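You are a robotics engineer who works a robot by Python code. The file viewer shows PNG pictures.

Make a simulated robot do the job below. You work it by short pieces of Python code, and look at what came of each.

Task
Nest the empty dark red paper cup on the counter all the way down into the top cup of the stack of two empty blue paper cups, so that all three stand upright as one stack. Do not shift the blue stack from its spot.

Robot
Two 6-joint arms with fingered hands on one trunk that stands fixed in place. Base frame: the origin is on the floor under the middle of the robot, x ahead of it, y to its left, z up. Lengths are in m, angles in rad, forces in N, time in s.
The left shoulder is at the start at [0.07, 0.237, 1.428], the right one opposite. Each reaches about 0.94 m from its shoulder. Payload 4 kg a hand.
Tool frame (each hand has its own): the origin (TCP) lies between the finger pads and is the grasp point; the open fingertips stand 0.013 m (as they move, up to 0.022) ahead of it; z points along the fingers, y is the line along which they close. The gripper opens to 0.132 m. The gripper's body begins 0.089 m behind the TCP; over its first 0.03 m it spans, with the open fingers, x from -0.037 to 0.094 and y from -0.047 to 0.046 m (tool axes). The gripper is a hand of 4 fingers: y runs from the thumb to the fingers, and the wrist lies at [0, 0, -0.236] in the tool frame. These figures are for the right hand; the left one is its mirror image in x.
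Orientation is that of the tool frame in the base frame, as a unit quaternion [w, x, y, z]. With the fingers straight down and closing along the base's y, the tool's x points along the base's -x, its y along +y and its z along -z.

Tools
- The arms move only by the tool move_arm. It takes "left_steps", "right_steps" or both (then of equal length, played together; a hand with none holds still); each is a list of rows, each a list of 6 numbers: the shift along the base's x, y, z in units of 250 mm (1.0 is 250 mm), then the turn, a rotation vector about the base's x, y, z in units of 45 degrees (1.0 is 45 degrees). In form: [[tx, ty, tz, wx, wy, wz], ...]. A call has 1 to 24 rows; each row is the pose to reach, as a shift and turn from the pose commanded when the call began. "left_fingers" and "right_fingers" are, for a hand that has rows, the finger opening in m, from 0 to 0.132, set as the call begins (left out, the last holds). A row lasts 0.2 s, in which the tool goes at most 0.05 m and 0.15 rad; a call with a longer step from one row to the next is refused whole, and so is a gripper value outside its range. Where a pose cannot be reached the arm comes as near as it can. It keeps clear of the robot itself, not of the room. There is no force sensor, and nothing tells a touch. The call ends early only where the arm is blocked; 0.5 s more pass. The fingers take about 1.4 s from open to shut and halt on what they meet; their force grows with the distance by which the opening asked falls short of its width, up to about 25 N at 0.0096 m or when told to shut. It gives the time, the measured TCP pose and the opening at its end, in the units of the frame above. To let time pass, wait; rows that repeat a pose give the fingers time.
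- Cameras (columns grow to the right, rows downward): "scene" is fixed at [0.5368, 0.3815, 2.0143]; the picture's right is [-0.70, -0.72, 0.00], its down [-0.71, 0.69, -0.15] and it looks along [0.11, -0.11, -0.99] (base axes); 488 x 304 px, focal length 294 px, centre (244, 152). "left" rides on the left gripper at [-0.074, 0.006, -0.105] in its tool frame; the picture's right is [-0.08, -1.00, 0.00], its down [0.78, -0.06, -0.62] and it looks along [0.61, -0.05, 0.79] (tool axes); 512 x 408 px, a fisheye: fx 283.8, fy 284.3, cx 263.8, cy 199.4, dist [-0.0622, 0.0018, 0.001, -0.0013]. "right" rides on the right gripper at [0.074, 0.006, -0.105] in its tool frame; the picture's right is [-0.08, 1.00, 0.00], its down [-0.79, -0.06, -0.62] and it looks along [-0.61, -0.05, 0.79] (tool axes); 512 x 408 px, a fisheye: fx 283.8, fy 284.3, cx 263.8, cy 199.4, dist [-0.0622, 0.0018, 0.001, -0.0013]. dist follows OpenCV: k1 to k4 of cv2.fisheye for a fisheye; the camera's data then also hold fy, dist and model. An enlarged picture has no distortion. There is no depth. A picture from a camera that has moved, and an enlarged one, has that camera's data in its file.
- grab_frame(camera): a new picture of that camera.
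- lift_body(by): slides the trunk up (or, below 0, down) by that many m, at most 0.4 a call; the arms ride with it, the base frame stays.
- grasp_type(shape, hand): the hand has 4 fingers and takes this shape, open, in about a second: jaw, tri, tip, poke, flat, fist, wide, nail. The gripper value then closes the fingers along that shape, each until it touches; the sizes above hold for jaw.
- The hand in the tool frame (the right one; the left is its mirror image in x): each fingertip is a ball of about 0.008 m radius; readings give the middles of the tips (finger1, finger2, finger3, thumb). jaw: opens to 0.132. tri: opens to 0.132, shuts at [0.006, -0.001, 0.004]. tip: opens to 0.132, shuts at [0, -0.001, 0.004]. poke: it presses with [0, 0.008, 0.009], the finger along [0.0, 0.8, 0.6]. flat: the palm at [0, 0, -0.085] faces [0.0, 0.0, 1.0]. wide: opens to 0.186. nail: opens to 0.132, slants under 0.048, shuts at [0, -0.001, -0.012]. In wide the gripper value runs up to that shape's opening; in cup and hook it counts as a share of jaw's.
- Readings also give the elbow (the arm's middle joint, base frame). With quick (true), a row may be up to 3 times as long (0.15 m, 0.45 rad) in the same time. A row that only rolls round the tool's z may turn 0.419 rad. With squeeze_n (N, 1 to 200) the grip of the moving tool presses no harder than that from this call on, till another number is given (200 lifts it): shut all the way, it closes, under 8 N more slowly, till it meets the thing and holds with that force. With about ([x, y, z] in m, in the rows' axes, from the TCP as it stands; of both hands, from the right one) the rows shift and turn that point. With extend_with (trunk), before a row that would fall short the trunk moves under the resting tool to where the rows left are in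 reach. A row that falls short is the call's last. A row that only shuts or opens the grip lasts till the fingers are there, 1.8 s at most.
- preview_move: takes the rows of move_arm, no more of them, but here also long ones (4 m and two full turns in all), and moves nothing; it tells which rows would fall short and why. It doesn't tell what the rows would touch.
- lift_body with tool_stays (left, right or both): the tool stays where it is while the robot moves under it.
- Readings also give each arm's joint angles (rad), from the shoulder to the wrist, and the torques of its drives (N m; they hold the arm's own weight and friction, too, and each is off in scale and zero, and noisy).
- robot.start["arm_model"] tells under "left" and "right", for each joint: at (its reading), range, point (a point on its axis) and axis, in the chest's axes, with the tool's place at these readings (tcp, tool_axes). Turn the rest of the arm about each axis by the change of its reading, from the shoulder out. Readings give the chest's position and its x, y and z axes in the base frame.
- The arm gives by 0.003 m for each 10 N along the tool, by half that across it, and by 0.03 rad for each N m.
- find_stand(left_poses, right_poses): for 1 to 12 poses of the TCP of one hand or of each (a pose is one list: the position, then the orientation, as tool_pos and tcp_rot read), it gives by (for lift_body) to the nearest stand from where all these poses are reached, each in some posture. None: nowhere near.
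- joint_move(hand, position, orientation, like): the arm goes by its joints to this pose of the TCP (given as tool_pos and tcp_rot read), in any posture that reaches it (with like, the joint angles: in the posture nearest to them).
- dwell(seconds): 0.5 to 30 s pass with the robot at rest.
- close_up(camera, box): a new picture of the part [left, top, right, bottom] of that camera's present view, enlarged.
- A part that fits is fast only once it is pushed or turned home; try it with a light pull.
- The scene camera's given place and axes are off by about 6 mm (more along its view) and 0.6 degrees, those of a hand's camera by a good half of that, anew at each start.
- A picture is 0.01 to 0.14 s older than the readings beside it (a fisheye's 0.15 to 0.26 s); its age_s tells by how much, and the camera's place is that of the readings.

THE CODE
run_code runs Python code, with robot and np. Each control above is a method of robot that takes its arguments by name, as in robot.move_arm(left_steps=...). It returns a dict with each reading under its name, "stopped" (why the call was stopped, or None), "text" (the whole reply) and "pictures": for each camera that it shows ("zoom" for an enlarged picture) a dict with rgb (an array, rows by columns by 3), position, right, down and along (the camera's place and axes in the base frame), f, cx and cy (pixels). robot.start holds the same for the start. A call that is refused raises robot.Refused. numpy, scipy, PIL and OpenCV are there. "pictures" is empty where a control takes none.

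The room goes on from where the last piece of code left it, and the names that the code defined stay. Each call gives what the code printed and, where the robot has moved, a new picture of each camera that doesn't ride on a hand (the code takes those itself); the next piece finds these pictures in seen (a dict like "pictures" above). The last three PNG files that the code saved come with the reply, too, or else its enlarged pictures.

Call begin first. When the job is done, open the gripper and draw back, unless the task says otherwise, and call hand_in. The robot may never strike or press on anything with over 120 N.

Request:
begin()

```text
The code runs in /workdir/runs/start0.
clock: 0.0
left_tool_pos: [0.4497, 0.4922, 1.2157]
left_tcp_rot: [-0.001, 0.0, 1.0, 0.001]
left_gripper_width: 0.1319
left_shape: jaw
left_fingertips: [[-0.0226, 0.0739, 0.0055], [0.0005, 0.0746, 0.0046], [0.023, 0.0738, 0.005], [0.0004, -0.0751, 0.0046]]
left_joint angles: [-0.223, 1.969, 0.0, 1.902, -1.264, 1.232, -1.246]
left_joint torques: [10.51, 16.45, -0.16, -2.19, -0.01, 0.07, -0.01]
left_elbow: [0.1305, 0.5655, 1.5572]
right_tool_pos: [0.7, -0.2362, 1.1114]
right_tcp_rot: [0.0, 0.0, 1.0, 0.001]
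right_gripper_width: 0.1318
right_shape: jaw
right_fingertips: [[0.0226, 0.0741, 0.0049], [0.0005, 0.0742, 0.005], [-0.023, 0.0737, 0.0052], [-0.0006, -0.0754, 0.0043]]
right_joint angles: [0.922, 0.0, 0.0, 1.073, 0.0, -1.993, -1.571]
right_joint torques: [24.38, -0.99, -0.66, 8.9, 0.16, -0.19, 0.0]
right_elbow: [0.3749, -0.2398, 1.2352]
trunk travel left (down, up): [-0.911, 0.029]
chest position: [0.0009, 0.0007, 1.4275]
chest axes: [[1.0, 0.0001, -0.0003], [-0.0001, 1.0, -0.0001], [0.0003, 0.0001, 1.0]]
at 0 s; pictures: scene
```

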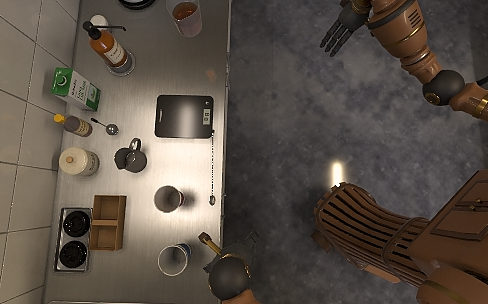

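```python
from PIL import Image
import json
print(robot.start.keys())
print(robot.start['arm_model'])
s=robot.start['pictures']['scene']
print({k:v for k,v in s.items() if k!='rgb'})
def save(p,name,scale=1):
    im=Image.fromarray(p['rgb'])
    if scale!=1: im=im.resize((int(im.width*scale),int(im.height*scale)),Image.LANCZOS)
    im.save(name)
z=robot.close_up(camera='scene',box=[120,170,280,304])
save(z['pictures']['zoom'],'z.png')
print({k:v for k,v in z['pictures']['zoom'].items() if k!='rgb'})
l=robot.grab_frame(camera='left'); r=robot.grab_frame(camera='right')
save(l['pictures']['left'],'l.png',2); save(r['pictures']['right'],'r.png',2)
print({k:v for k,v in r['pictures']['right'].items() if k!='rgb'})
```

```text
dict_keys(['stopped', 'text', 'clock', 'left_tool_pos', 'left_tcp_rot', 'left_gripper_width', 'left_shape', 'left_fingertips', 'left_joint angles', 'left_joint torques', 'left_elbow', 'right_tool_pos', 'right_tcp_rot', 'right_gripper_width', 'right_shape', 'right_fingertips', 'right_joint angles', 'right_joint torques', 'right_elbow', 'trunk travel left (down, up)', 'chest position', 'chest axes', 'pictures', 'arm_model'])
{'left': {'at': [-0.22305, 1.9696, 0.0, 1.90258, -1.26275, 1.23168, -1.24669], 'range': [[-1.15192, 2.96706], [-0.40143, 2.56563], [0.0, 0.0], [0.03491, 2.51327], [-2.86234, 2.86234], [-2.00713, 2.00713], [-3.00197, 3.00197]], 'point': [[0.0695, 0.1636, 0.0003], [0.0695, 0.2366, 0.0003], [0.0787, 0.3357, 0.041], [0.1308, 0.5668, 0.1291], [0.241, 0.5613, 0.1018], [0.4487, 0.4916, 0.0246], [0.4487, 0.4916, -0.0304]], 'axis': [[0.0, -1.0, -0.0001], [0.9753, 0.0, -0.2209], [0.0, 0.0, 0.0], [-0.2035, 0.3883, -0.8988], [-0.8942, 0.3001, 0.3322], [0.3183, 0.948, 0.0003], [-0.0006, -0.0001, 1.0]], 'slides': [False, False, False, False, False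, False, False], 'tcp': [0.4488, 0.4916, -0.2117], 'tool_axes': [[-1.0, -0.0002, -0.0006], [-0.0002, 1.0, 0.0001], [0.0006, 0.0001, -1.0]]}, 'right': {'at': [0.92084, 0.0, 0.0, 1.07285, -0.00017, -1.99369, -1.5708], 'range': [[-1.15192, 2.96706], [-0.40143, 2.56563], [0.0, 0.0], [0.03491, 2.51327], [-2.86234, 2.86234], [-2.00713, 2.00713], [-3.00197, 3.00197]], 'point': [[0.0695, -0.1639, 0.0003], [0.0695, -0.2369, 0.0003], [0.1551, -0.2369, -0.0648], [0.3738, -0.2369, -0.1916], [0.4863, -0.2369, -0.1752], [0.6981, -0.2369, -0.0798], [0.6982, -0.2369, -0.1348]], 'axis': [[0.0, -1.0, -0.0001], [-0.6049, 0.0001, -0.7963], [0.0, 0.0, 0.0], [0.0, -1.0, -0.0001], [0.9118, -0.0001, 0.4107], [-0.0001, -1.0, 0.0], [0.0004, 0.0, -1.0]], 'slides': [False, False, False, False, False, False, False], 'tcp': [0.6982, -0.2369, -0.3162], 'tool_axes': [[-1.0, 0.0, -0.0004], [0.0, 1.0, 0.0], [0.0004, 0.0, -1.0]]}}
{'position': array([0.5368, 0.3815, 2.0143]), 'right': array([-0.6952, -0.7189,  0.    ]), 'down': array([-0.7102,  0.6868, -0.1547]), 'along': array([ 0.1112, -0.1075, -0.988 ]), 'f': 293.5, 'cx': 244.0, 'cy': 152.0, 'age_s': 0.11}
{'position': array([0.5368, 0.3815, 2.0143]), 'right': array([-0.6952, -0.7189,  0.    ]), 'down': array([-0.7102,  0.6868, -0.1547]), 'along': array([ 0.1112, -0.1075, -0.988 ]), 'f': 665.9, 'cx': 343.8, 'cy': -40.8, 'age_s': 0.11}
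{'position': array([ 0.6241, -0.2296,  1.2164]), 'right': array([ 7.840e-02,  9.969e-01, -9.000e-04]), 'down': array([ 0.7861, -0.0612,  0.6151]), 'along': array([ 0.6132, -0.049 , -0.7884]), 'f': 283.8, 'cx': 263.8, 'cy': 199.4, 'fy': 284.3, 'dist': array([-0.0622,  0.0018,  0.001 , -0.0013]), 'model': 'fisheye', 'age_s': 0.261}
at 0 s; pictures: z.png, l.png, r.png
```

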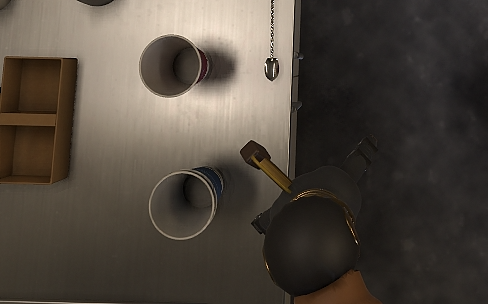

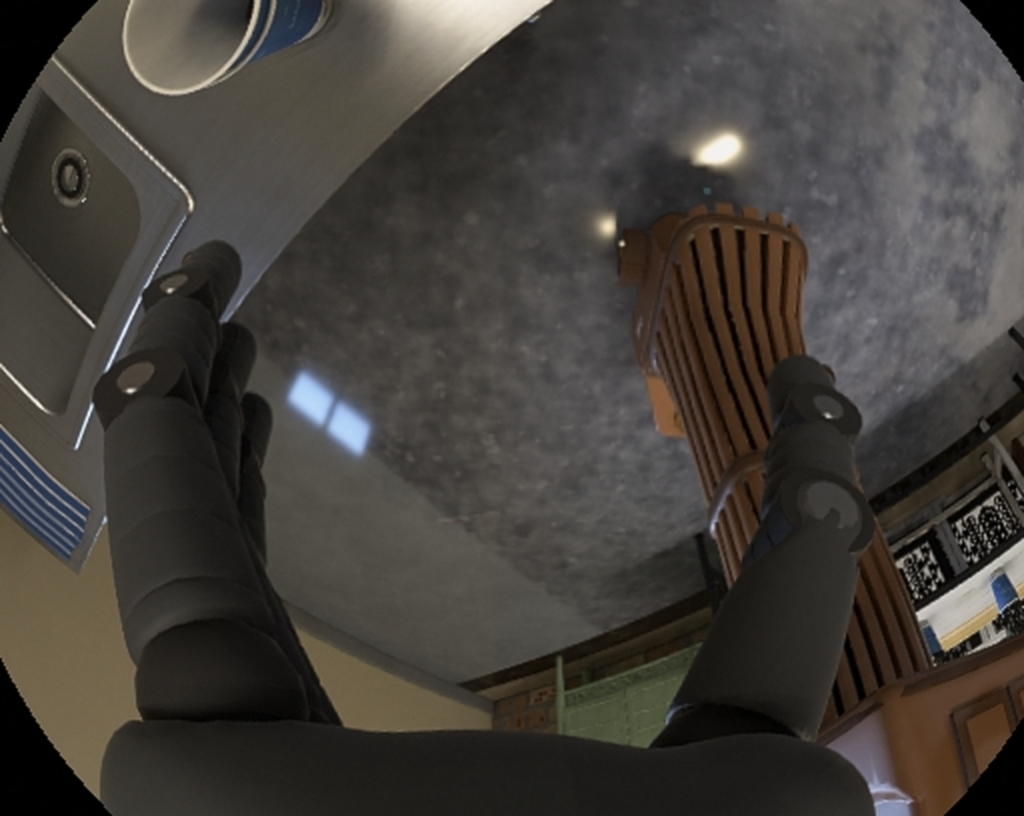

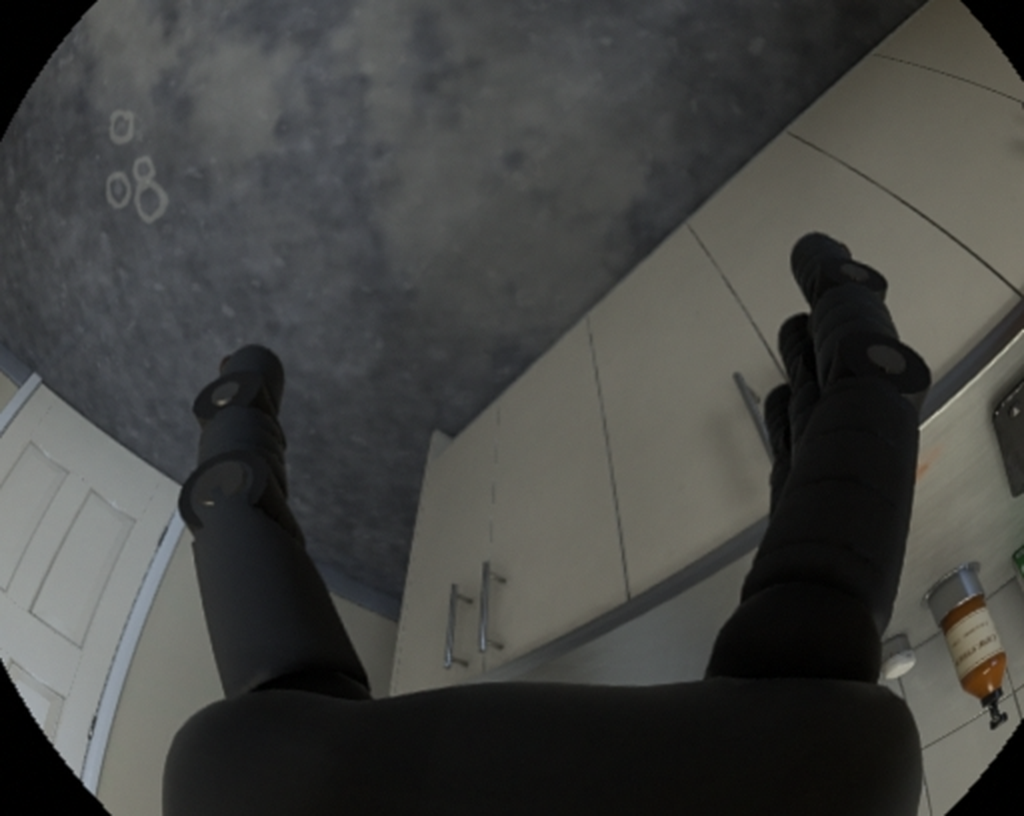

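```python
import cv2
def ray(p,u,v):
    if p.get('model')=='fisheye':
        K=np.array([[p['f'],0,p['cx']],[0,p['fy'],p['cy']],[0,0,1]])
        x,y=cv2.fisheye.undistortPoints(np.array([[[u,v]]],float),K,np.array(p['dist'],float))[0,0]
    else:
        x=(u-p['cx'])/p['f'];y=(v-p['cy'])/p['f']
    d=np.array(p['along'])+x*np.array(p['right'])+y*np.array(p['down'])
    return d/np.linalg.norm(d)
def atz(p,u,v,z):
    d=ray(p,u,v);o=np.array(p['position'])
    return o+d*(z-o[2])/d[2]
def proj(p,P):
    P=np.atleast_2d(P)-np.array(p['position'])
    c=np.stack([P@np.array(p['right']),P@np.array(p['down']),P@np.array(p['along'])],1)
    if p.get('model')=='fisheye':
        r=np.hypot(c[:,0],c[:,1]);th=np.arctan2(r,c[:,2]);k=p['dist']
        td=th*(1+k[0]*th**2+k[1]*th**4+k[2]*th**6+k[3]*th**8)
        return np.stack([p['cx']+p['f']*td*c[:,0]/r,p['cy']+p['fy']*td*c[:,1]/r],1)
    return np.stack([p['cx']+p['f']*c[:,0]/c[:,2],p['cy']+p['f']*c[:,1]/c[:,2]],1)
zr=robot.close_up(camera='scene',box=[140,175,210,219])['pictures']['zoom']
zb=robot.close_up(camera='scene',box=[140,237,210,281])['pictures']['zoom']
save(zr,'zr.png',2);save(zb,'zb.png',2)
for z in (0.85,0.9,0.95,1.0,1.05):
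    print(z,atz(s,167,198.5,z),atz(s,173,260,z),atz(s,223,200,z),atz(s,226,100,z))
save(s,'s.png',3)
```

```text
0.85 [0.74501221 0.5998869  0.85      ] [0.55690116 0.73708963 0.85      ] [0.58826817 0.44614273 0.85      ] [0.87577039 0.15715572 0.85      ]
0.9 [0.73607069 0.59050843 0.9       ] [0.55603793 0.72181909 0.9       ] [0.58605791 0.44336669 0.9       ] [0.86121355 0.16679002 0.9       ]
0.95 [0.72712917 0.58112997 0.95      ] [0.5551747  0.70654856 0.95      ] [0.58384765 0.44059066 0.95      ] [0.84665672 0.17642432 0.95      ]
1.0 [0.71818765 0.57175151 1.        ] [0.55431147 0.69127803 1.        ] [0.58163738 0.43781463 1.        ] [0.83209989 0.18605862 1.        ]
1.05 [0.70924613 0.56237304 1.05      ] [0.55344824 0.67600749 1.05      ] [0.57942712 0.43503859 1.05      ] [0.81754306 0.19569292 1.05      ]
at 0 s; pictures: zr.png, zb.png, s.png
```

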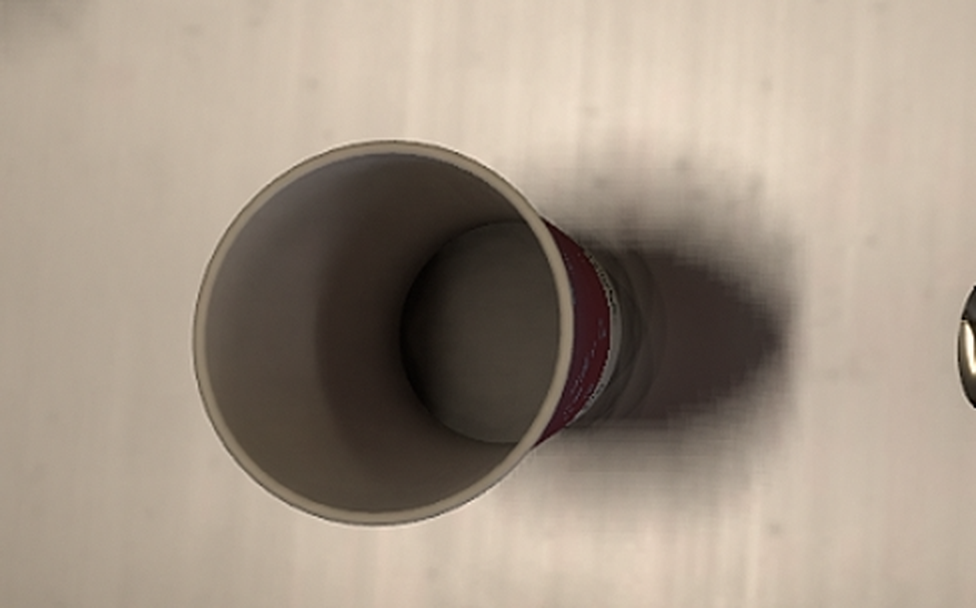

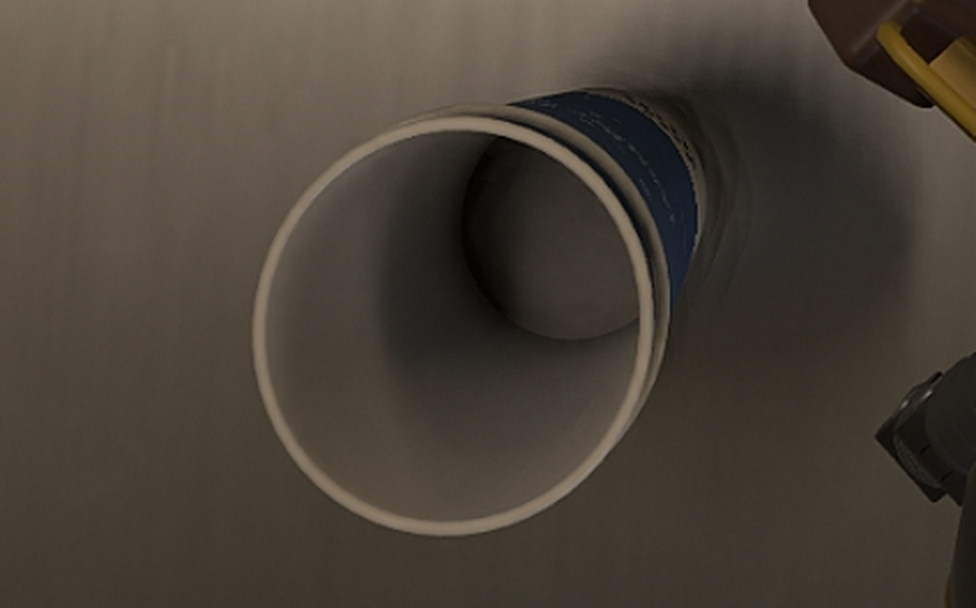

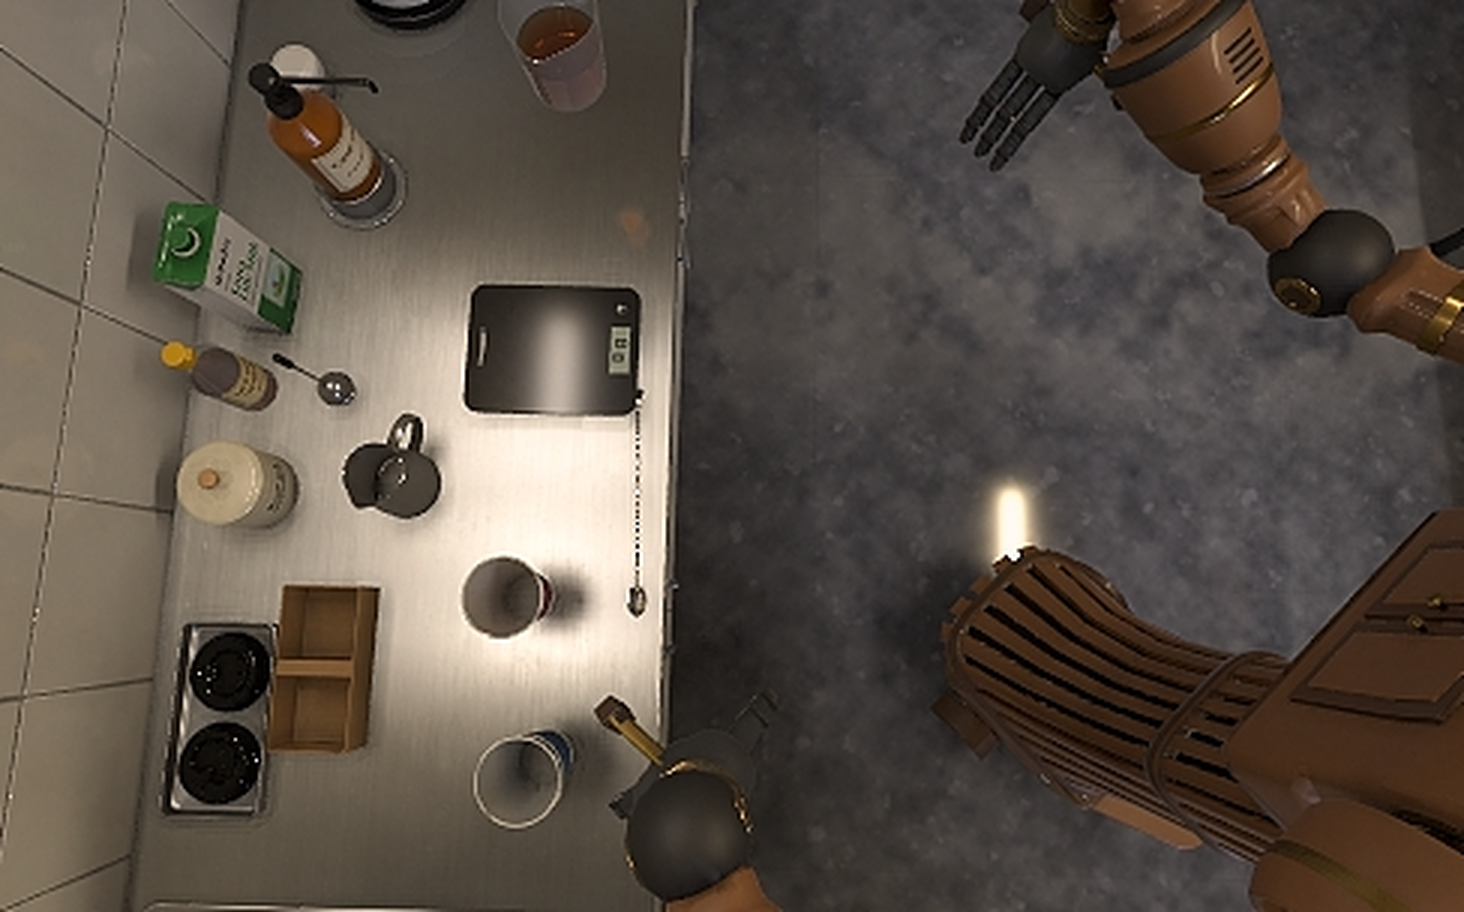

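```python
from scipy.optimize import least_squares
L0=l['pictures']['left']
def circ(c,n=360):
    t=np.linspace(0,2*np.pi,n,endpoint=False)
    return np.stack([c[0]+c[3]*np.cos(t),c[1]+c[3]*np.sin(t),np.full(n,c[2])],1)
def cres(c,obs):
    out=[]
    for p,pts,w in obs:
        for u,v in pts:
            P=atz(p,u,v,c[2]); out.append(w*(np.hypot(P[0]-c[0],P[1]-c[1])-c[3]))
    return np.array(out)
bl_s=np.array([[253,335],[460,114],[655,310],[447,536],[312,184],[598,475],[310,474],[590,165]])/2
bl_l=np.array([[123,40],[135,72],[172,96],[210,84],[243,48],[261,5],[129,5]])/2
f=least_squares(cres,[0.55,0.69,1.0,0.045],args=([(zb,bl_s,1),(L0,bl_l,1)],));print(f.x,f.fun.round(4))
rd_s=np.array([[193,335],[385,140],[575,325],[383,526],[250,196],[520,465],[250,470],[520,195]])/2
for z in (f.x[2],f.x[2]-0.012):
    g=least_squares(lambda c:cres([c[0],c[1],z,c[2]],[(zr,rd_s,1)]),[0.7,0.57,0.045]);print(z,g.x,g.fun.round(4))
```

```text
[0.55226244 0.67735823 1.04978336 0.04665371] [ 0.0003 -0.0001 -0.0022 -0.0012  0.0001 -0.0008 -0.0009 -0.0013  0.0009
 -0.0006  0.0017  0.0014  0.0006  0.0018  0.0005]
1.0497833644203394 [0.70714576 0.56222636 0.04476014] [ 0.0001 -0.0002  0.0001  0.0002  0.0007  0.0005 -0.0008 -0.0006]
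1.0377833644203394 [0.70926511 0.56447486 0.04531702] [ 0.0001 -0.0002  0.0001  0.0002  0.0007  0.0005 -0.0008 -0.0006]
at 0 s; pictures: none, as the robot has not moved
```

```python
from scipy.spatial.transform import Rotation as Ro
R0=np.array([[-1,0,0],[0,1,0],[0,0,-1.]])
def ori(yaw,tilt,roll=0):
    return Ro.from_euler('z',yaw,degrees=True)*Ro.from_euler('y',-tilt,degrees=True)*Ro.from_matrix(R0)*Ro.from_euler('z',roll,degrees=True)
def q(R):
    x,y,z,w=R.as_quat();return [float(w),float(x),float(y),float(z)]
def fromq(a): return Ro.from_quat([a[1],a[2],a[3],a[0]])
for tilt in (0,5,10,15,20,25,30):
    poses=[[0.708,0.563,1.02]+q(ori(27,tilt)),[0.708,0.563,1.19]+q(ori(27,tilt)),[0.552,0.677,1.19]+q(ori(43,tilt)),[0.552,0.677,1.04]+q(ori(43,tilt))]
    try:
        r_=robot.find_stand(left_poses=poses);print(tilt,r_['text'])
    except Exception as e: print(tilt,e)
```

```text
0 by: None
5 by: None
10 by: None
15 by: -0.1
20 by: -0.1
25 by: -0.1
30 by: -0.1
at 0 s; pictures: scene
```

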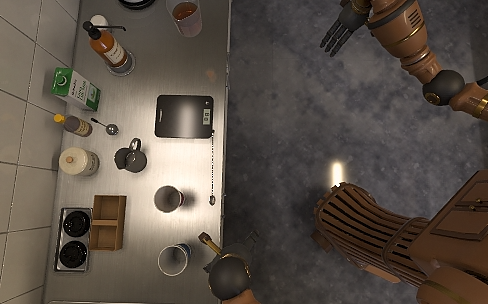

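```python
st={'p':np.array([0.4497,0.4922,1.2157]),'R':fromq([-0.001,0,1,0.001])}
last=robot.start
def rows_to(p,R,step=0.03,astep=0.1,p0=None,R0_=None,extra=0):
    p0=st['p'] if p0 is None else p0; Ra=st['R'] if R0_ is None else R0_
    d=np.array(p)-p0; w=(R*Ra.inv()).as_rotvec()
    n=int(max(1,np.ceil(np.linalg.norm(d)/step),np.ceil(np.linalg.norm(w)/astep)))
    rows=[list(map(float,np.r_[d*(i/n)/0.25,w*(i/n)/(np.pi/4)])) for i in range(1,n+1)]
    return rows+[rows[-1]]*extra
def show(r):
    R=fromq(r['left_tcp_rot'])
    print('t',r['clock'],'stopped',r['stopped'],'pos',r['left_tool_pos'],'err',(np.array(r['left_tool_pos'])-st['p']).round(4),'rot err',(R*st['R'].inv()).as_rotvec().round(3),'w',r['left_gripper_width'])
    print('  joints',r['left_joint angles'],'tq',r['left_joint torques'],'elbow',r['left_elbow'],'chest',r['chest position'])
def go(p,R=None,step=0.03,astep=0.1,extra=0,**kw):
    global last
    R=st['R'] if R is None else R
    rows=rows_to(p,R,step,astep,extra=extra)
    assert len(rows)<=24,len(rows)
    r=robot.move_arm(left_steps=rows,**kw)
    st['p']=np.array(p,float);st['R']=R;last=r
    show(r);return r
def pv(p,R=None,**kw):
    R=st['R'] if R is None else R
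    print(robot.preview_move(left_steps=rows_to(p,R,**kw))['text'])
pv([0.60,0.60,1.22],ori(35,25))
```

```text
every row is in reach
left fingertips at the last pose, as now bent (base frame): [[0.576, 0.673, 1.225], [0.559, 0.661, 1.216], [0.542, 0.649, 1.206], [0.644, 0.538, 1.217]]
at 0 s; pictures: scene
```

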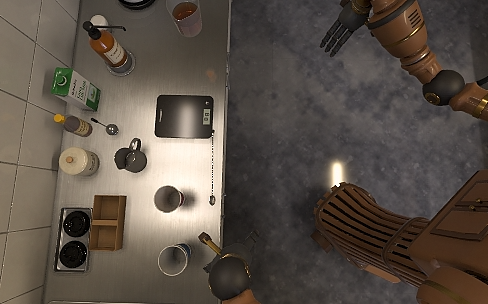

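```python
r_=go([0.60,0.60,1.22],ori(35,25))
robot.dwell(seconds=0.5)
def grab(name='l.png',scale=2):
    p=robot.grab_frame(camera='left')['pictures']['left']; save(p,name,scale); return p
L1=grab()
print({k:v for k,v in L1.items() if k!='rgb'})
```

```text
t 2.3 stopped None pos [0.6, 0.5979, 1.2203] err [ 0.     -0.0021  0.0003] rot err [-0.001 -0.002 -0.003] w 0.1319
  joints [-0.572, 2.251, 0.0, 1.566, -1.283, 0.672, -0.696] tq [15.93, 13.32, -0.1, -4.48, -0.26, -0.27, 0.03] elbow [0.2185, 0.516, 1.5997] chest [-0.0007, 0.0, 1.429]
{'position': array([0.6168, 0.6158, 1.3464]), 'right': array([ 0.6264, -0.7788,  0.0337]), 'down': array([-0.7639, -0.6047,  0.2251]), 'along': array([-0.1549, -0.1668, -0.9738]), 'f': 283.8, 'cx': 263.8, 'cy': 199.4, 'fy': 284.3, 'dist': array([-0.0622,  0.0018,  0.001 , -0.0013]), 'model': 'fisheye', 'age_s': 0.228}
at 3 s; pictures: scene, l.png
```

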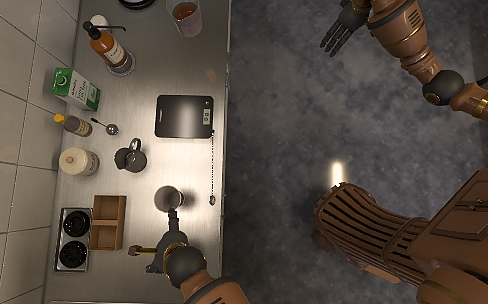

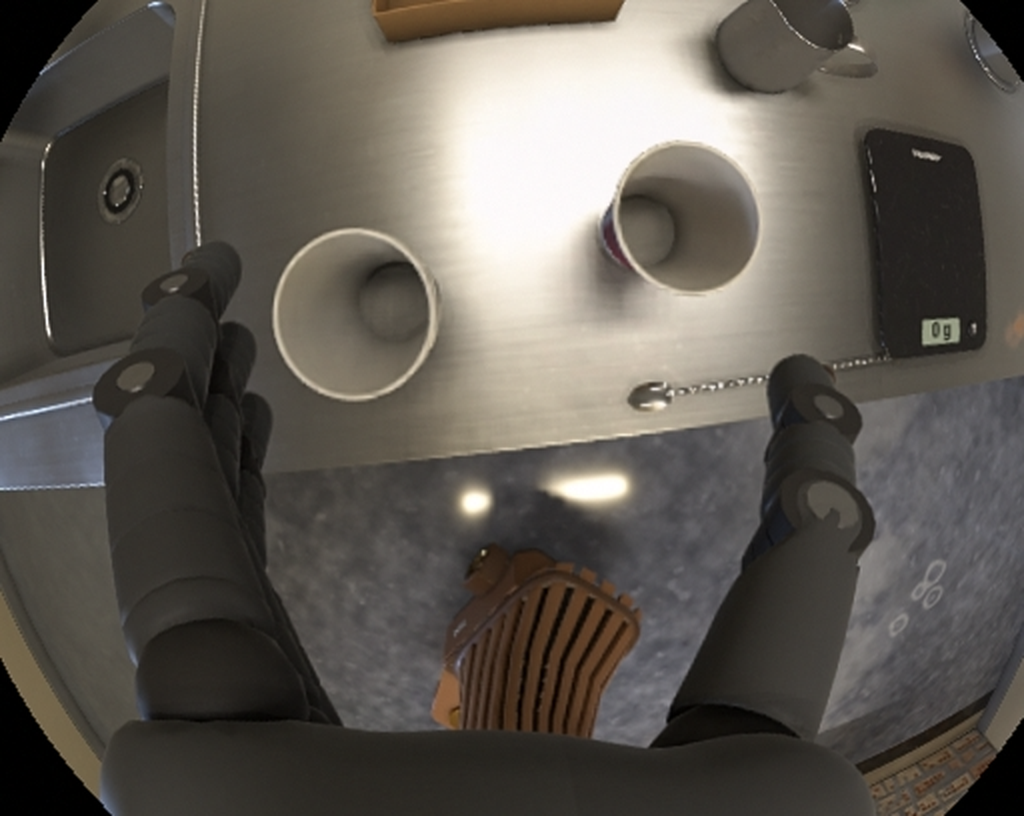

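```python
def cu(cam,box,name=None,scale=2):
    p=robot.close_up(camera=cam,box=[int(b) for b in box])['pictures']['zoom']
    if name: save(p,name,scale)
    return p
B1=cu('left',[115,105,240,205],'b1.png'); R1=cu('left',[280,60,405,160],'r1.png')
print({k:v for k,v in B1.items() if k!='rgb'},B1['rgb'].shape)
```

```text
{'position': array([0.6168, 0.6158, 1.3464]), 'right': array([ 0.6264, -0.7788,  0.0337]), 'down': array([-0.7639, -0.6047,  0.2251]), 'along': array([-0.1549, -0.1668, -0.9738]), 'f': 948.2, 'cx': 591.5, 'cy': 432.6, 'age_s': 0.228} (512, 512, 3)
at 3 s; pictures: b1.png, r1.png
```

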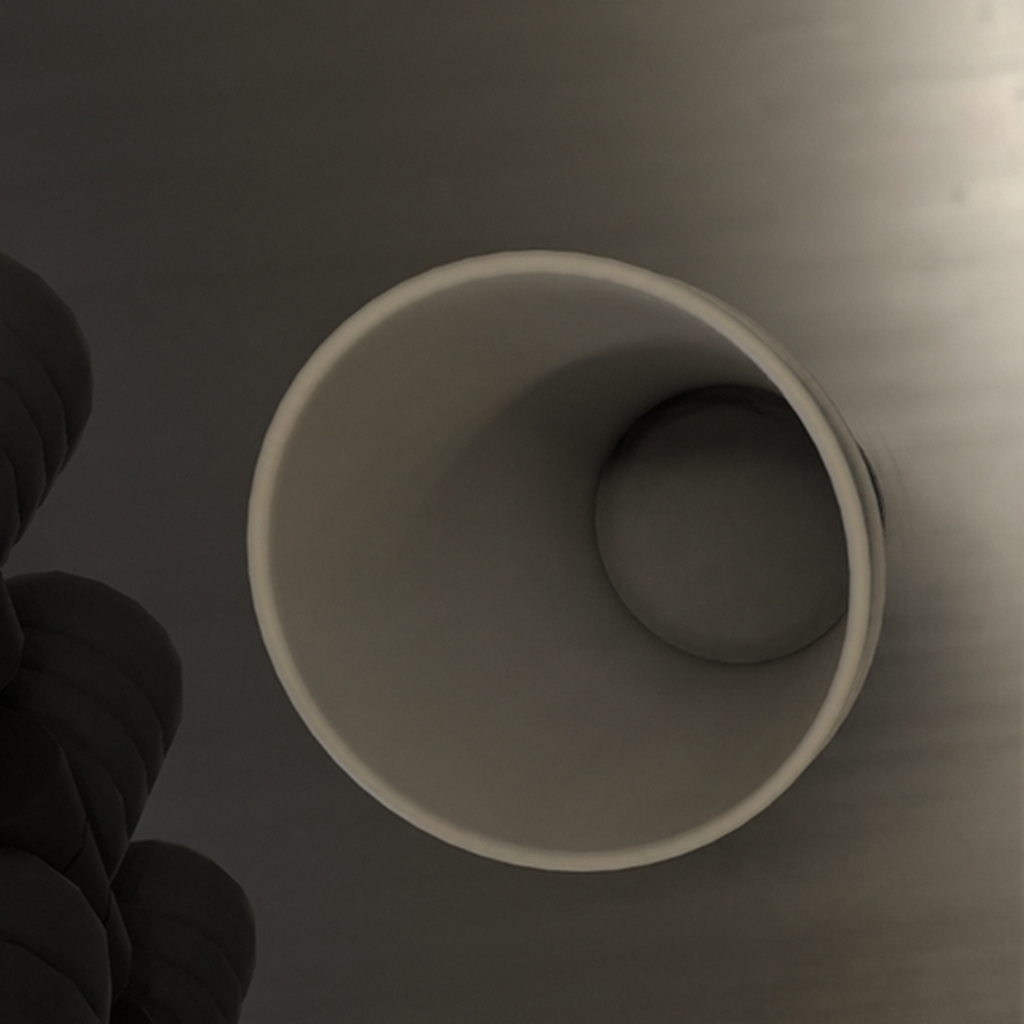

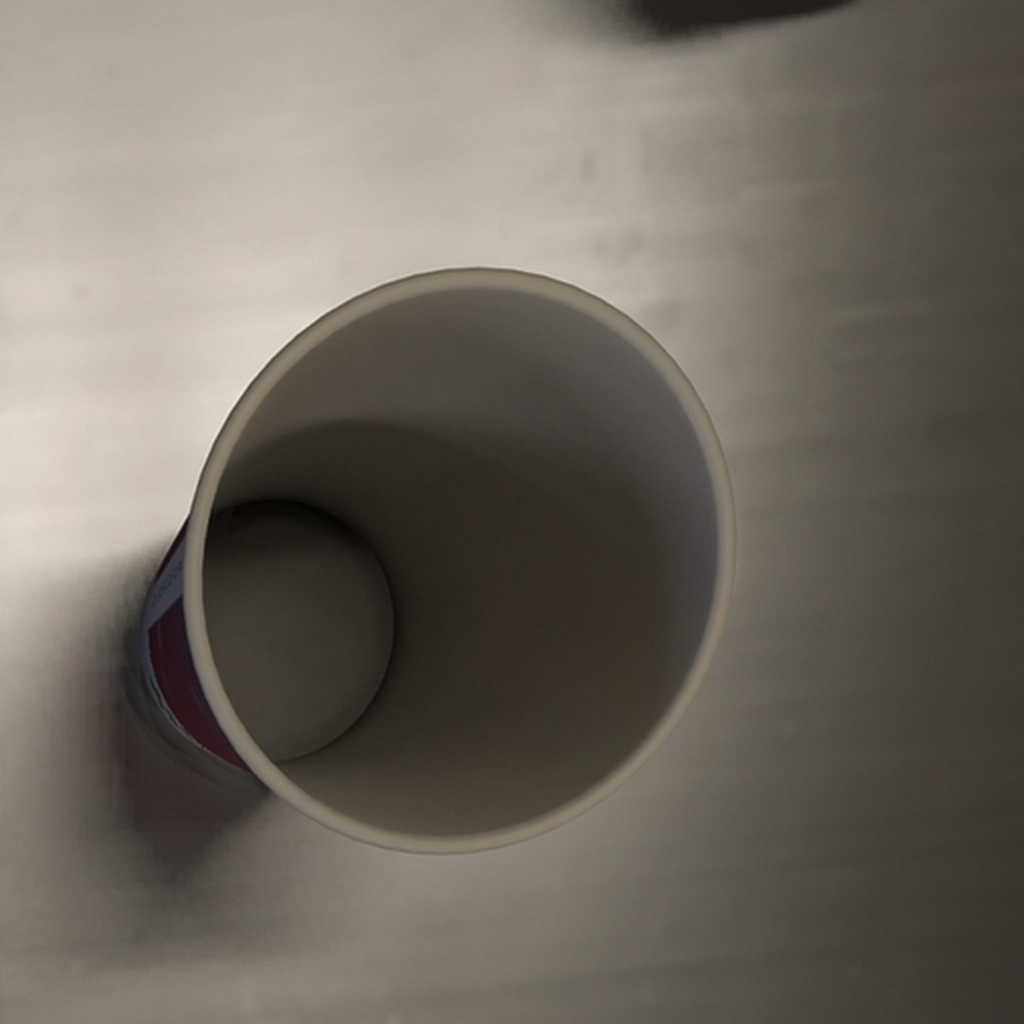

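```python
r_=robot.lift_body(by=-0.1,tool_stays='both');print(r_['text'])
pv([0.70,0.555,1.18],ori(27,22))
```

```text
clock: 3.7
left_tool_pos: [0.5992, 0.5977, 1.2214]
left_tcp_rot: [0.207, -0.292, 0.931, 0.064]
left_gripper_width: 0.1319
left_shape: jaw
left_fingertips: [[-0.0226, 0.0739, 0.0055], [0.0005, 0.0746, 0.0046], [0.023, 0.0738, 0.005], [0.0004, -0.0751, 0.0046]]
left_joint angles: [-0.552, 2.251, 0.0, 1.564, -1.271, 0.691, -0.71]
left_joint torques: [14.73, 14.34, -0.22, -4.8, -0.24, -0.29, -0.01]
left_elbow: [0.2106, 0.517, 1.5937]
right_tool_pos: [0.7, -0.2356, 1.1106]
right_tcp_rot: [0.0, 0.0, 1.0, 0.001]
right_gripper_width: 0.1318
right_shape: jaw
right_fingertips: [[0.0226, 0.0741, 0.0049], [0.0005, 0.0742, 0.005], [-0.023, 0.0737, 0.0052], [-0.0006, -0.0754, 0.0043]]
right_joint angles: [0.932, 0.0, 0.0, 1.077, 0.0, -2.011, -1.571]
right_joint torques: [23.97, -0.39, 0.31, 8.4, 0.26, -0.16, 0.0]
right_elbow: [0.3775, -0.2372, 1.2332]
right hand out of reach, approached as far as the arm can: row 1
trunk travel left (down, up): [-0.902, 0.038]
chest position: [0.0007, 0.0011, 1.4206]
chest axes: [[1.0, 0.0001, -0.0004], [-0.0001, 1.0, -0.0001], [0.0004, 0.0001, 1.0]]
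left hand would fall short: row 4 (row 4: joint 2 at its end (1 is at the shoulder); short by 0.006 m and 0.0 rad; another posture of the arm reaches the last pose; with extend_with the robot looks for a place from which the rows are in reach)
left fingertips at the last pose, as now bent (base frame): [[0.686, 0.631, 1.184], [0.667, 0.621, 1.176], [0.648, 0.611, 1.167], [0.735, 0.487, 1.177]]
at 4 s; pictures: scene
```

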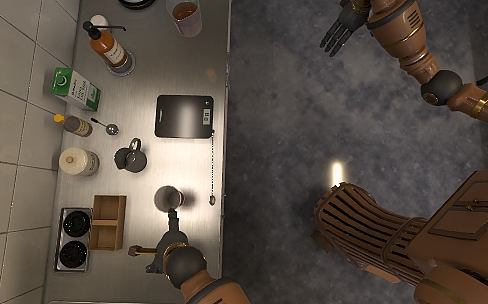

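```python
st['p']=np.array([0.60,0.60,1.22])
AM=robot.start['arm_model']
def fk(side,qv,chest_z):
    m=AM[side];R=Ro.identity();t=np.zeros(3);pts=[]
    for i in range(7):
        a=np.array(m['axis'][i]);p=np.array(m['point'][i]);pts.append(R.apply(p)+t+[0,0,chest_z])
        if np.linalg.norm(a)<0.5: continue
        Ri=Ro.from_rotvec(a/np.linalg.norm(a)*(qv[i]-m['at'][i]))
        t=t+R.apply(p-Ri.apply(p));R=R*Ri
    return R.apply(m['tcp'])+t+[0,0,chest_z],R*Ro.from_matrix(np.array(m['tool_axes']).T),pts
print(fk('left',last['left_joint angles'],1.429)[0],q(fk('left',last['left_joint angles'],1.429)[1]))
def ik(side,p,R,cz,n=25,seed=0,q0=None):
    m=AM[side];idx=[0,1,3,4,5,6];rg=np.array(m['range'])[idx];rs=np.random.RandomState(seed);sols=[]
    def res(x):
        qv=np.zeros(7);qv[idx]=x;P,Rr,_=fk(side,qv,cz);return np.r_[P-p,0.3*(Rr*R.inv()).as_rotvec()]
    for k in range(n):
        x0=rs.uniform(rg[:,0],rg[:,1]) if q0 is None or k>0 else np.clip(np.array(q0)[idx],rg[:,0]+1e-3,rg[:,1]-1e-3)
        o=least_squares(res,x0,bounds=(rg[:,0],rg[:,1]),max_nfev=40)
        if o.cost<1e-7 and not any(np.abs(o.x-s_).max()<0.03 for s_ in sols): sols.append(o.x)
    out=[]
    for x in sols:
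        qv=np.zeros(7);qv[idx]=x;out.append((qv.round(2).tolist(),fk(side,qv,cz)[2][3].round(2).tolist()))
    return out
for cz in (1.42,1.33):
  for nm,p,R in [('red',[0.705,0.56,1.03],ori(27,20)),('redup',[0.705,0.56,1.19],ori(27,20)),('blueup',[0.55,0.675,1.19],ori(43,20)),('blue',[0.55,0.675,1.06],ori(43,20))]:
    print(cz,nm,ik('left',np.array(p),R,cz,n=10))
```

```text
[0.59854554 0.59778154 1.22062123] [0.2075635240510661, -0.2928018019456663, 0.9311631488902745, 0.06418472099823992]
1.42 red [([0.77, 0.51, 0.0, 0.93, 0.3, -1.41, 1.74], [0.31, 0.41, 1.22]), ([0.77, 0.51, 0.0, 0.93, -2.84, 1.41, -1.4], [0.31, 0.41, 1.22])]
1.42 redup [([0.96, 0.55, 0.0, 1.08, 0.29, -1.74, 1.73], [0.34, 0.42, 1.27]), ([0.96, 0.55, 0.0, 1.08, -2.85, 1.74, -1.41], [0.34, 0.42, 1.27])]
1.42 blueup [([0.5, 1.07, 0.0, 1.43, 0.81, -1.71, 2.13], [0.18, 0.55, 1.28]), ([-0.54, 2.07, 0.0, 1.43, -1.27, 0.83, -0.8], [0.19, 0.55, 1.55]), ([-0.54, 2.07, 0.0, 1.43, 1.87, -0.83, 2.34], [0.19, 0.55, 1.55])]
1.42 blue [([0.32, 0.97, 0.0, 1.35, 0.74, -1.46, 2.13], [0.16, 0.53, 1.24]), ([-0.95, 2.17, 0.0, 1.35, -1.12, 0.48, -0.8], [0.25, 0.53, 1.51]), ([-0.95, 2.17, 0.0, 1.35, 2.03, -0.48, 2.34], [0.25, 0.53, 1.51]), ([0.32, 0.97, 0.0, 1.35, -2.4, 1.46, -1.01], [0.16, 0.53, 1.24])]
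1.33 red [([0.85, 0.54, 0.0, 1.05, 0.31, -1.61, 1.75], [0.32, 0.42, 1.15]), ([0.85, 0.54, 0.0, 1.05, -2.83, 1.61, -1.39], [0.32, 0.42, 1.15])]
1.33 redup [([1.14, 0.54, 0.0, 1.05, 0.23, -1.87, 1.69], [0.36, 0.42, 1.23])]
1.33 blueup [([0.76, 1.03, 0.0, 1.4, 0.71, -1.93, 2.04], [0.22, 0.54, 1.22]), ([-0.37, 2.11, 0.0, 1.4, -1.21, 1.01, -0.88], [0.17, 0.54, 1.49]), ([-0.37, 2.11, 0.0, 1.4, 1.93, -1.01, 2.27], [0.17, 0.54, 1.49])]
1.33 blue [([0.42, 1.06, 0.0, 1.42, 0.81, -1.63, 2.14], [0.17, 0.55, 1.18]), ([-0.65, 2.09, 0.0, 1.42, -1.26, 0.73, -0.78], [0.2, 0.55, 1.45]), ([-0.65, 2.09, 0.0, 1.42, 1.88, -0.73, 2.36], [0.2, 0.55, 1.45])]
at 4 s; pictures: none, as the robot has not moved
```

```python
cz=1.42
for tl in (12,15):
  for nm,p,R in [('red',[0.705,0.56,1.03],ori(27,tl)),('redup',[0.705,0.56,1.20],ori(27,tl)),('blueup',[0.55,0.675,1.20],ori(40,tl)),('blue',[0.55,0.675,1.06],ori(40,tl))]:
    print(tl,nm,ik('left',np.array(p),R,cz,n=1,q0=[0.8,0.6,0,1,0.4,-1.6,1.8]))
tp=np.array([0.62,0.50,1.24]);tR=ori(27,28)
sol=ik('left',tp,tR,cz,n=1,q0=[0.8,0.6,0,1,0.4,-1.6,1.8]);print(sol)
qa=np.array([-0.552,2.251,0,1.564,-1.271,0.691,-0.71]);qb=np.array(sol[0][0])
for t in np.linspace(0,1,9):
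    P,Rr,pts=fk('left',qa+(qb-qa)*t,cz);print(round(t,2),P.round(3),pts[5].round(2),pts[3].round(2))
```

```text
12 red [([0.95, 0.48, 0.0, 0.66, 0.26, -1.45, 1.66], [0.35, 0.4, 1.26])]
12 redup [([1.12, 0.52, 0.0, 0.85, 0.22, -1.8, 1.66], [0.36, 0.41, 1.31])]
12 blueup [([0.69, 0.98, 0.0, 1.27, 0.73, -1.88, 1.95], [0.22, 0.53, 1.29])]
12 blue [([0.47, 0.91, 0.0, 1.19, 0.73, -1.59, 1.95], [0.2, 0.52, 1.24])]
15 red [([0.87, 0.49, 0.0, 0.77, 0.28, -1.44, 1.69], [0.33, 0.41, 1.24])]
15 redup [([1.06, 0.53, 0.0, 0.94, 0.25, -1.79, 1.69], [0.35, 0.42, 1.3])]
15 blueup [([0.63, 1.01, 0.0, 1.33, 0.77, -1.82, 1.99], [0.21, 0.54, 1.29])]
15 blue [([0.41, 0.94, 0.0, 1.25, 0.75, -1.54, 2.0], [0.18, 0.53, 1.24])]
[([0.66, 0.69, 0.0, 1.74, 0.5, -1.93, 2.03], [0.26, 0.47, 1.22])]
0.0 [0.599 0.598 1.221] [0.52 0.54 1.43] [0.21 0.52 1.6 ]
0.12 [0.653 0.571 1.275] [0.48 0.58 1.44] [0.16 0.55 1.56]
0.25 [0.684 0.586 1.365] [0.46 0.6  1.43] [0.13 0.58 1.51]
0.38 [0.678 0.643 1.439] [0.45 0.6  1.42] [0.1  0.59 1.45]
0.5 [0.645 0.712 1.456] [0.45 0.6  1.4 ] [0.1  0.59 1.39]
0.62 [0.615 0.751 1.408] [0.46 0.58 1.4 ] [0.12 0.58 1.32]
0.75 [0.607 0.726 1.326] [0.48 0.54 1.4 ] [0.16 0.55 1.27]
0.88 [0.617 0.633 1.259] [0.5  0.5  1.41] [0.21 0.51 1.24]
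1.0 [0.621 0.497 1.239] [0.52 0.45 1.45] [0.26 0.46 1.22]
at 4 s; pictures: none, as the robot has not moved
```

```python
try:
    r_=robot.joint_move(hand='left',position=tp.tolist(),orientation=q(tR),like=[float(a) for a in qb])
    st['p']=tp.copy();st['R']=tR;last=r_;show(r_);print(r_['text'])
except robot.Refused as e: print('refused',e)
```

```text
t 9.9 stopped None pos [0.6208, 0.5002, 1.2403] err [0.0008 0.0002 0.0003] rot err [-0.003 -0.003  0.002] w 0.132
  joints [0.661, 0.698, 0.0, 1.738, 0.504, -1.932, 2.032] tq [17.57, 9.26, -0.39, 5.21, -0.24, 0.35, -0.02] elbow [0.2644, 0.4665, 1.2211] chest [0.0005, 0.0013, 1.4207]
clock: 9.9
left_tool_pos: [0.6208, 0.5002, 1.2403]
left_tcp_rot: [0.236, -0.228, 0.943, 0.055]
left_gripper_width: 0.132
left_shape: jaw
left_fingertips: [[-0.0226, 0.0739, 0.0055], [0.0005, 0.0746, 0.0046], [0.023, 0.0738, 0.005], [0.0004, -0.0751, 0.0046]]
left_joint angles: [0.661, 0.698, 0.0, 1.738, 0.504, -1.932, 2.032]
left_joint torques: [17.57, 9.26, -0.39, 5.21, -0.24, 0.35, -0.02]
left_elbow: [0.2644, 0.4665, 1.2211]
right_tool_pos: [0.6998, -0.2356, 1.1103]
right_tcp_rot: [0.0, 0.0, 1.0, 0.001]
right_gripper_width: 0.1318
right_shape: jaw
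right_fingertips: [[0.0226, 0.0741, 0.0049], [0.0005, 0.0742, 0.005], [-0.023, 0.0737, 0.0052], [-0.0006, -0.0754, 0.0043]]
right_joint angles: [0.932, 0.0, 0.0, 1.077, 0.0, -2.009, -1.571]
right_joint torques: [24.72, -0.8, 0.65, 9.07, 0.24, -0.29, -0.06]
right_elbow: [0.3742, -0.2365, 1.2302]
trunk travel left (down, up): [-0.902, 0.038]
chest position: [0.0005, 0.0013, 1.4207]
chest axes: [[1.0, 0.0002, -0.0003], [-0.0002, 1.0, -0.0002], [0.0003, 0.0002, 1.0]]
at 10 s; pictures: scene
```

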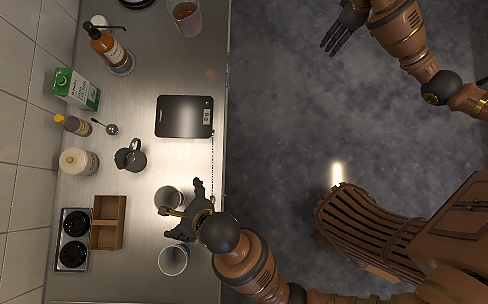

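```python
from scipy.ndimage import map_coordinates,gaussian_filter1d
red=np.array([0.707,0.562,1.038,0.0435]);blue=np.array([0.552,0.677,1.05,0.0435])
def zoom_on(cam,pf,c,pad=1.3,name=None):
    uv=proj(pf,circ(c));lo=uv.min(0);hi=uv.max(0);m=(lo+hi)/2;h=(hi-lo).max()/2*pad
    H,W=pf['rgb'].shape[:2]
    return cu(cam,[max(0,m[0]-h),max(0,m[1]-h),min(W,m[0]+h),min(H,m[1]+h)],name)
def find_rim(p,c,span=0.012,iters=3):
    g=np.log(p['rgb'].astype(float).mean(2)+10);c=np.array(c,float)
    for it in range(iters):
        pts=[];dr=np.arange(-span,span,0.0001)
        for t in np.linspace(0,2*np.pi,72,endpoint=False):
            P=np.stack([c[0]+(c[3]+dr)*np.cos(t),c[1]+(c[3]+dr)*np.sin(t),np.full(len(dr),c[2])],1)
            uv=proj(p,P)
            if uv.min()<1 or uv[:,0].max()>g.shape[1]-2 or uv[:,1].max()>g.shape[0]-2: continue
            pr=map_coordinates(g,[uv[:,1]-0.5,uv[:,0]-0.5],order=1)
            d=gaussian_filter1d(pr,3,order=1);k=14
            sc=np.sqrt(np.clip(d[:-2*k],0,None)*np.clip(-d[2*k:],0,None))
            i=np.argmax(sc)+k;pts.append(uv[i])
        pts=np.array(pts)
        o=least_squares(lambda x:cres([x[0],x[1],c[2],x[2]],[(p,pts,1)]),c[[0,1,3]],loss='cauchy',f_scale=0.0005)
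        c[[0,1,3]]=o.x;span=max(0.004,span*0.5)
    ok=np.abs(o.fun)<0.0008
    return pts[ok],c
def tile(ps,name,n=3):
    ims=[]
    for p,pts in ps:
        im=p['rgb'].copy()
        for u,v in pts: cv2.circle(im,(int(u),int(v)),2,(255,0,0),-1)
        ims.append(cv2.resize(im,(400,400)))
    while len(ims)%n: ims.append(ims[0]*0)
    Image.fromarray(np.vstack([np.hstack(ims[i:i+n]) for i in range(0,len(ims),n)])).save(name)
VR=[R1];VB=[B1]
def views(which):
    robot.dwell(seconds=0.5)
    pf=grab()
    if 'r' in which: VR.append(zoom_on('left',pf,red))
    if 'b' in which: VB.append(zoom_on('left',pf,blue))
    return pf
views('r')
go([0.70,0.56,1.17],ori(27,20));L2=views('r');save(L2,'l2.png',2)
go([0.62,0.62,1.17],ori(35,20));views('rb')
go([0.55,0.675,1.17],ori(40,20));L3=views('b')
OR=[(p,find_rim(p,red)) for p in VR+[zr]];OB=[(p,find_rim(p,blue)) for p in VB+[zb]]
for p,(pts,c) in OR+OB: print(len(pts),c.round(4),p['position'])
tile([(p,o[0]) for p,o in OR+OB],'t.png')
```

```text
t 12.0 stopped None pos [0.7007, 0.5595, 1.1705] err [ 0.0007 -0.0005  0.0005] rot err [-0.    -0.    -0.004] w 0.132
  joints [0.904, 0.564, 0.0, 1.112, 0.318, -1.719, 1.744] tq [21.22, 7.82, -0.58, 7.98, -0.16, 0.31, 0.01] elbow [0.3273, 0.4274, 1.2559] chest [-0.0002, 0.0006, 1.4196]
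t 13.8 stopped None pos [0.622, 0.6189, 1.1682] err [ 0.002  -0.0011 -0.0018] rot err [-0.004  0.    -0.003] w 0.132
  joints [0.689, 0.798, 0.0, 1.332, 0.546, -1.759, 1.937] tq [17.91, 12.13, -0.34, 7.24, -0.13, 0.23, -0.09] elbow [0.2563, 0.4925, 1.2455] chest [0.0014, 0.0014, 1.4182]
t 15.4 stopped None pos [0.551, 0.674, 1.1695] err [ 0.001  -0.001  -0.0005] rot err [ 0.004 -0.    -0.001] w 0.132
  joints [0.445, 1.084, 0.0, 1.435, 0.841, -1.648, 2.096] tq [13.36, 16.92, -0.32, 4.31, -0.15, 0.31, -0.03] elbow [0.1689, 0.5521, 1.2805] chest [0.0002, -0.0002, 1.4195]
72 [0.7071 0.5559 1.038  0.044 ] [0.6168 0.6158 1.3464]
72 [0.7073 0.5595 1.038  0.044 ] [0.6334 0.5131 1.3673]
72 [0.7039 0.5555 1.038  0.0443] [0.7289 0.5787 1.2939]
72 [0.7031 0.5614 1.038  0.0441] [0.6437 0.6471 1.2929]
72 [0.709  0.5645 1.038  0.0432] [0.5368 0.3815 2.0143]
72 [0.5462 0.6687 1.05   0.0456] [0.6168 0.6158 1.3464]
66 [0.5407 0.6722 1.05   0.0457] [0.6437 0.6471 1.2929]
38 [0.5478 0.6719 1.05   0.0374] [0.5764 0.6983 1.2949]
72 [0.5534 0.6782 1.05   0.0441] [0.5368 0.3815 2.0143]
at 16 s; pictures: scene, l2.png, l.png, t.png
```

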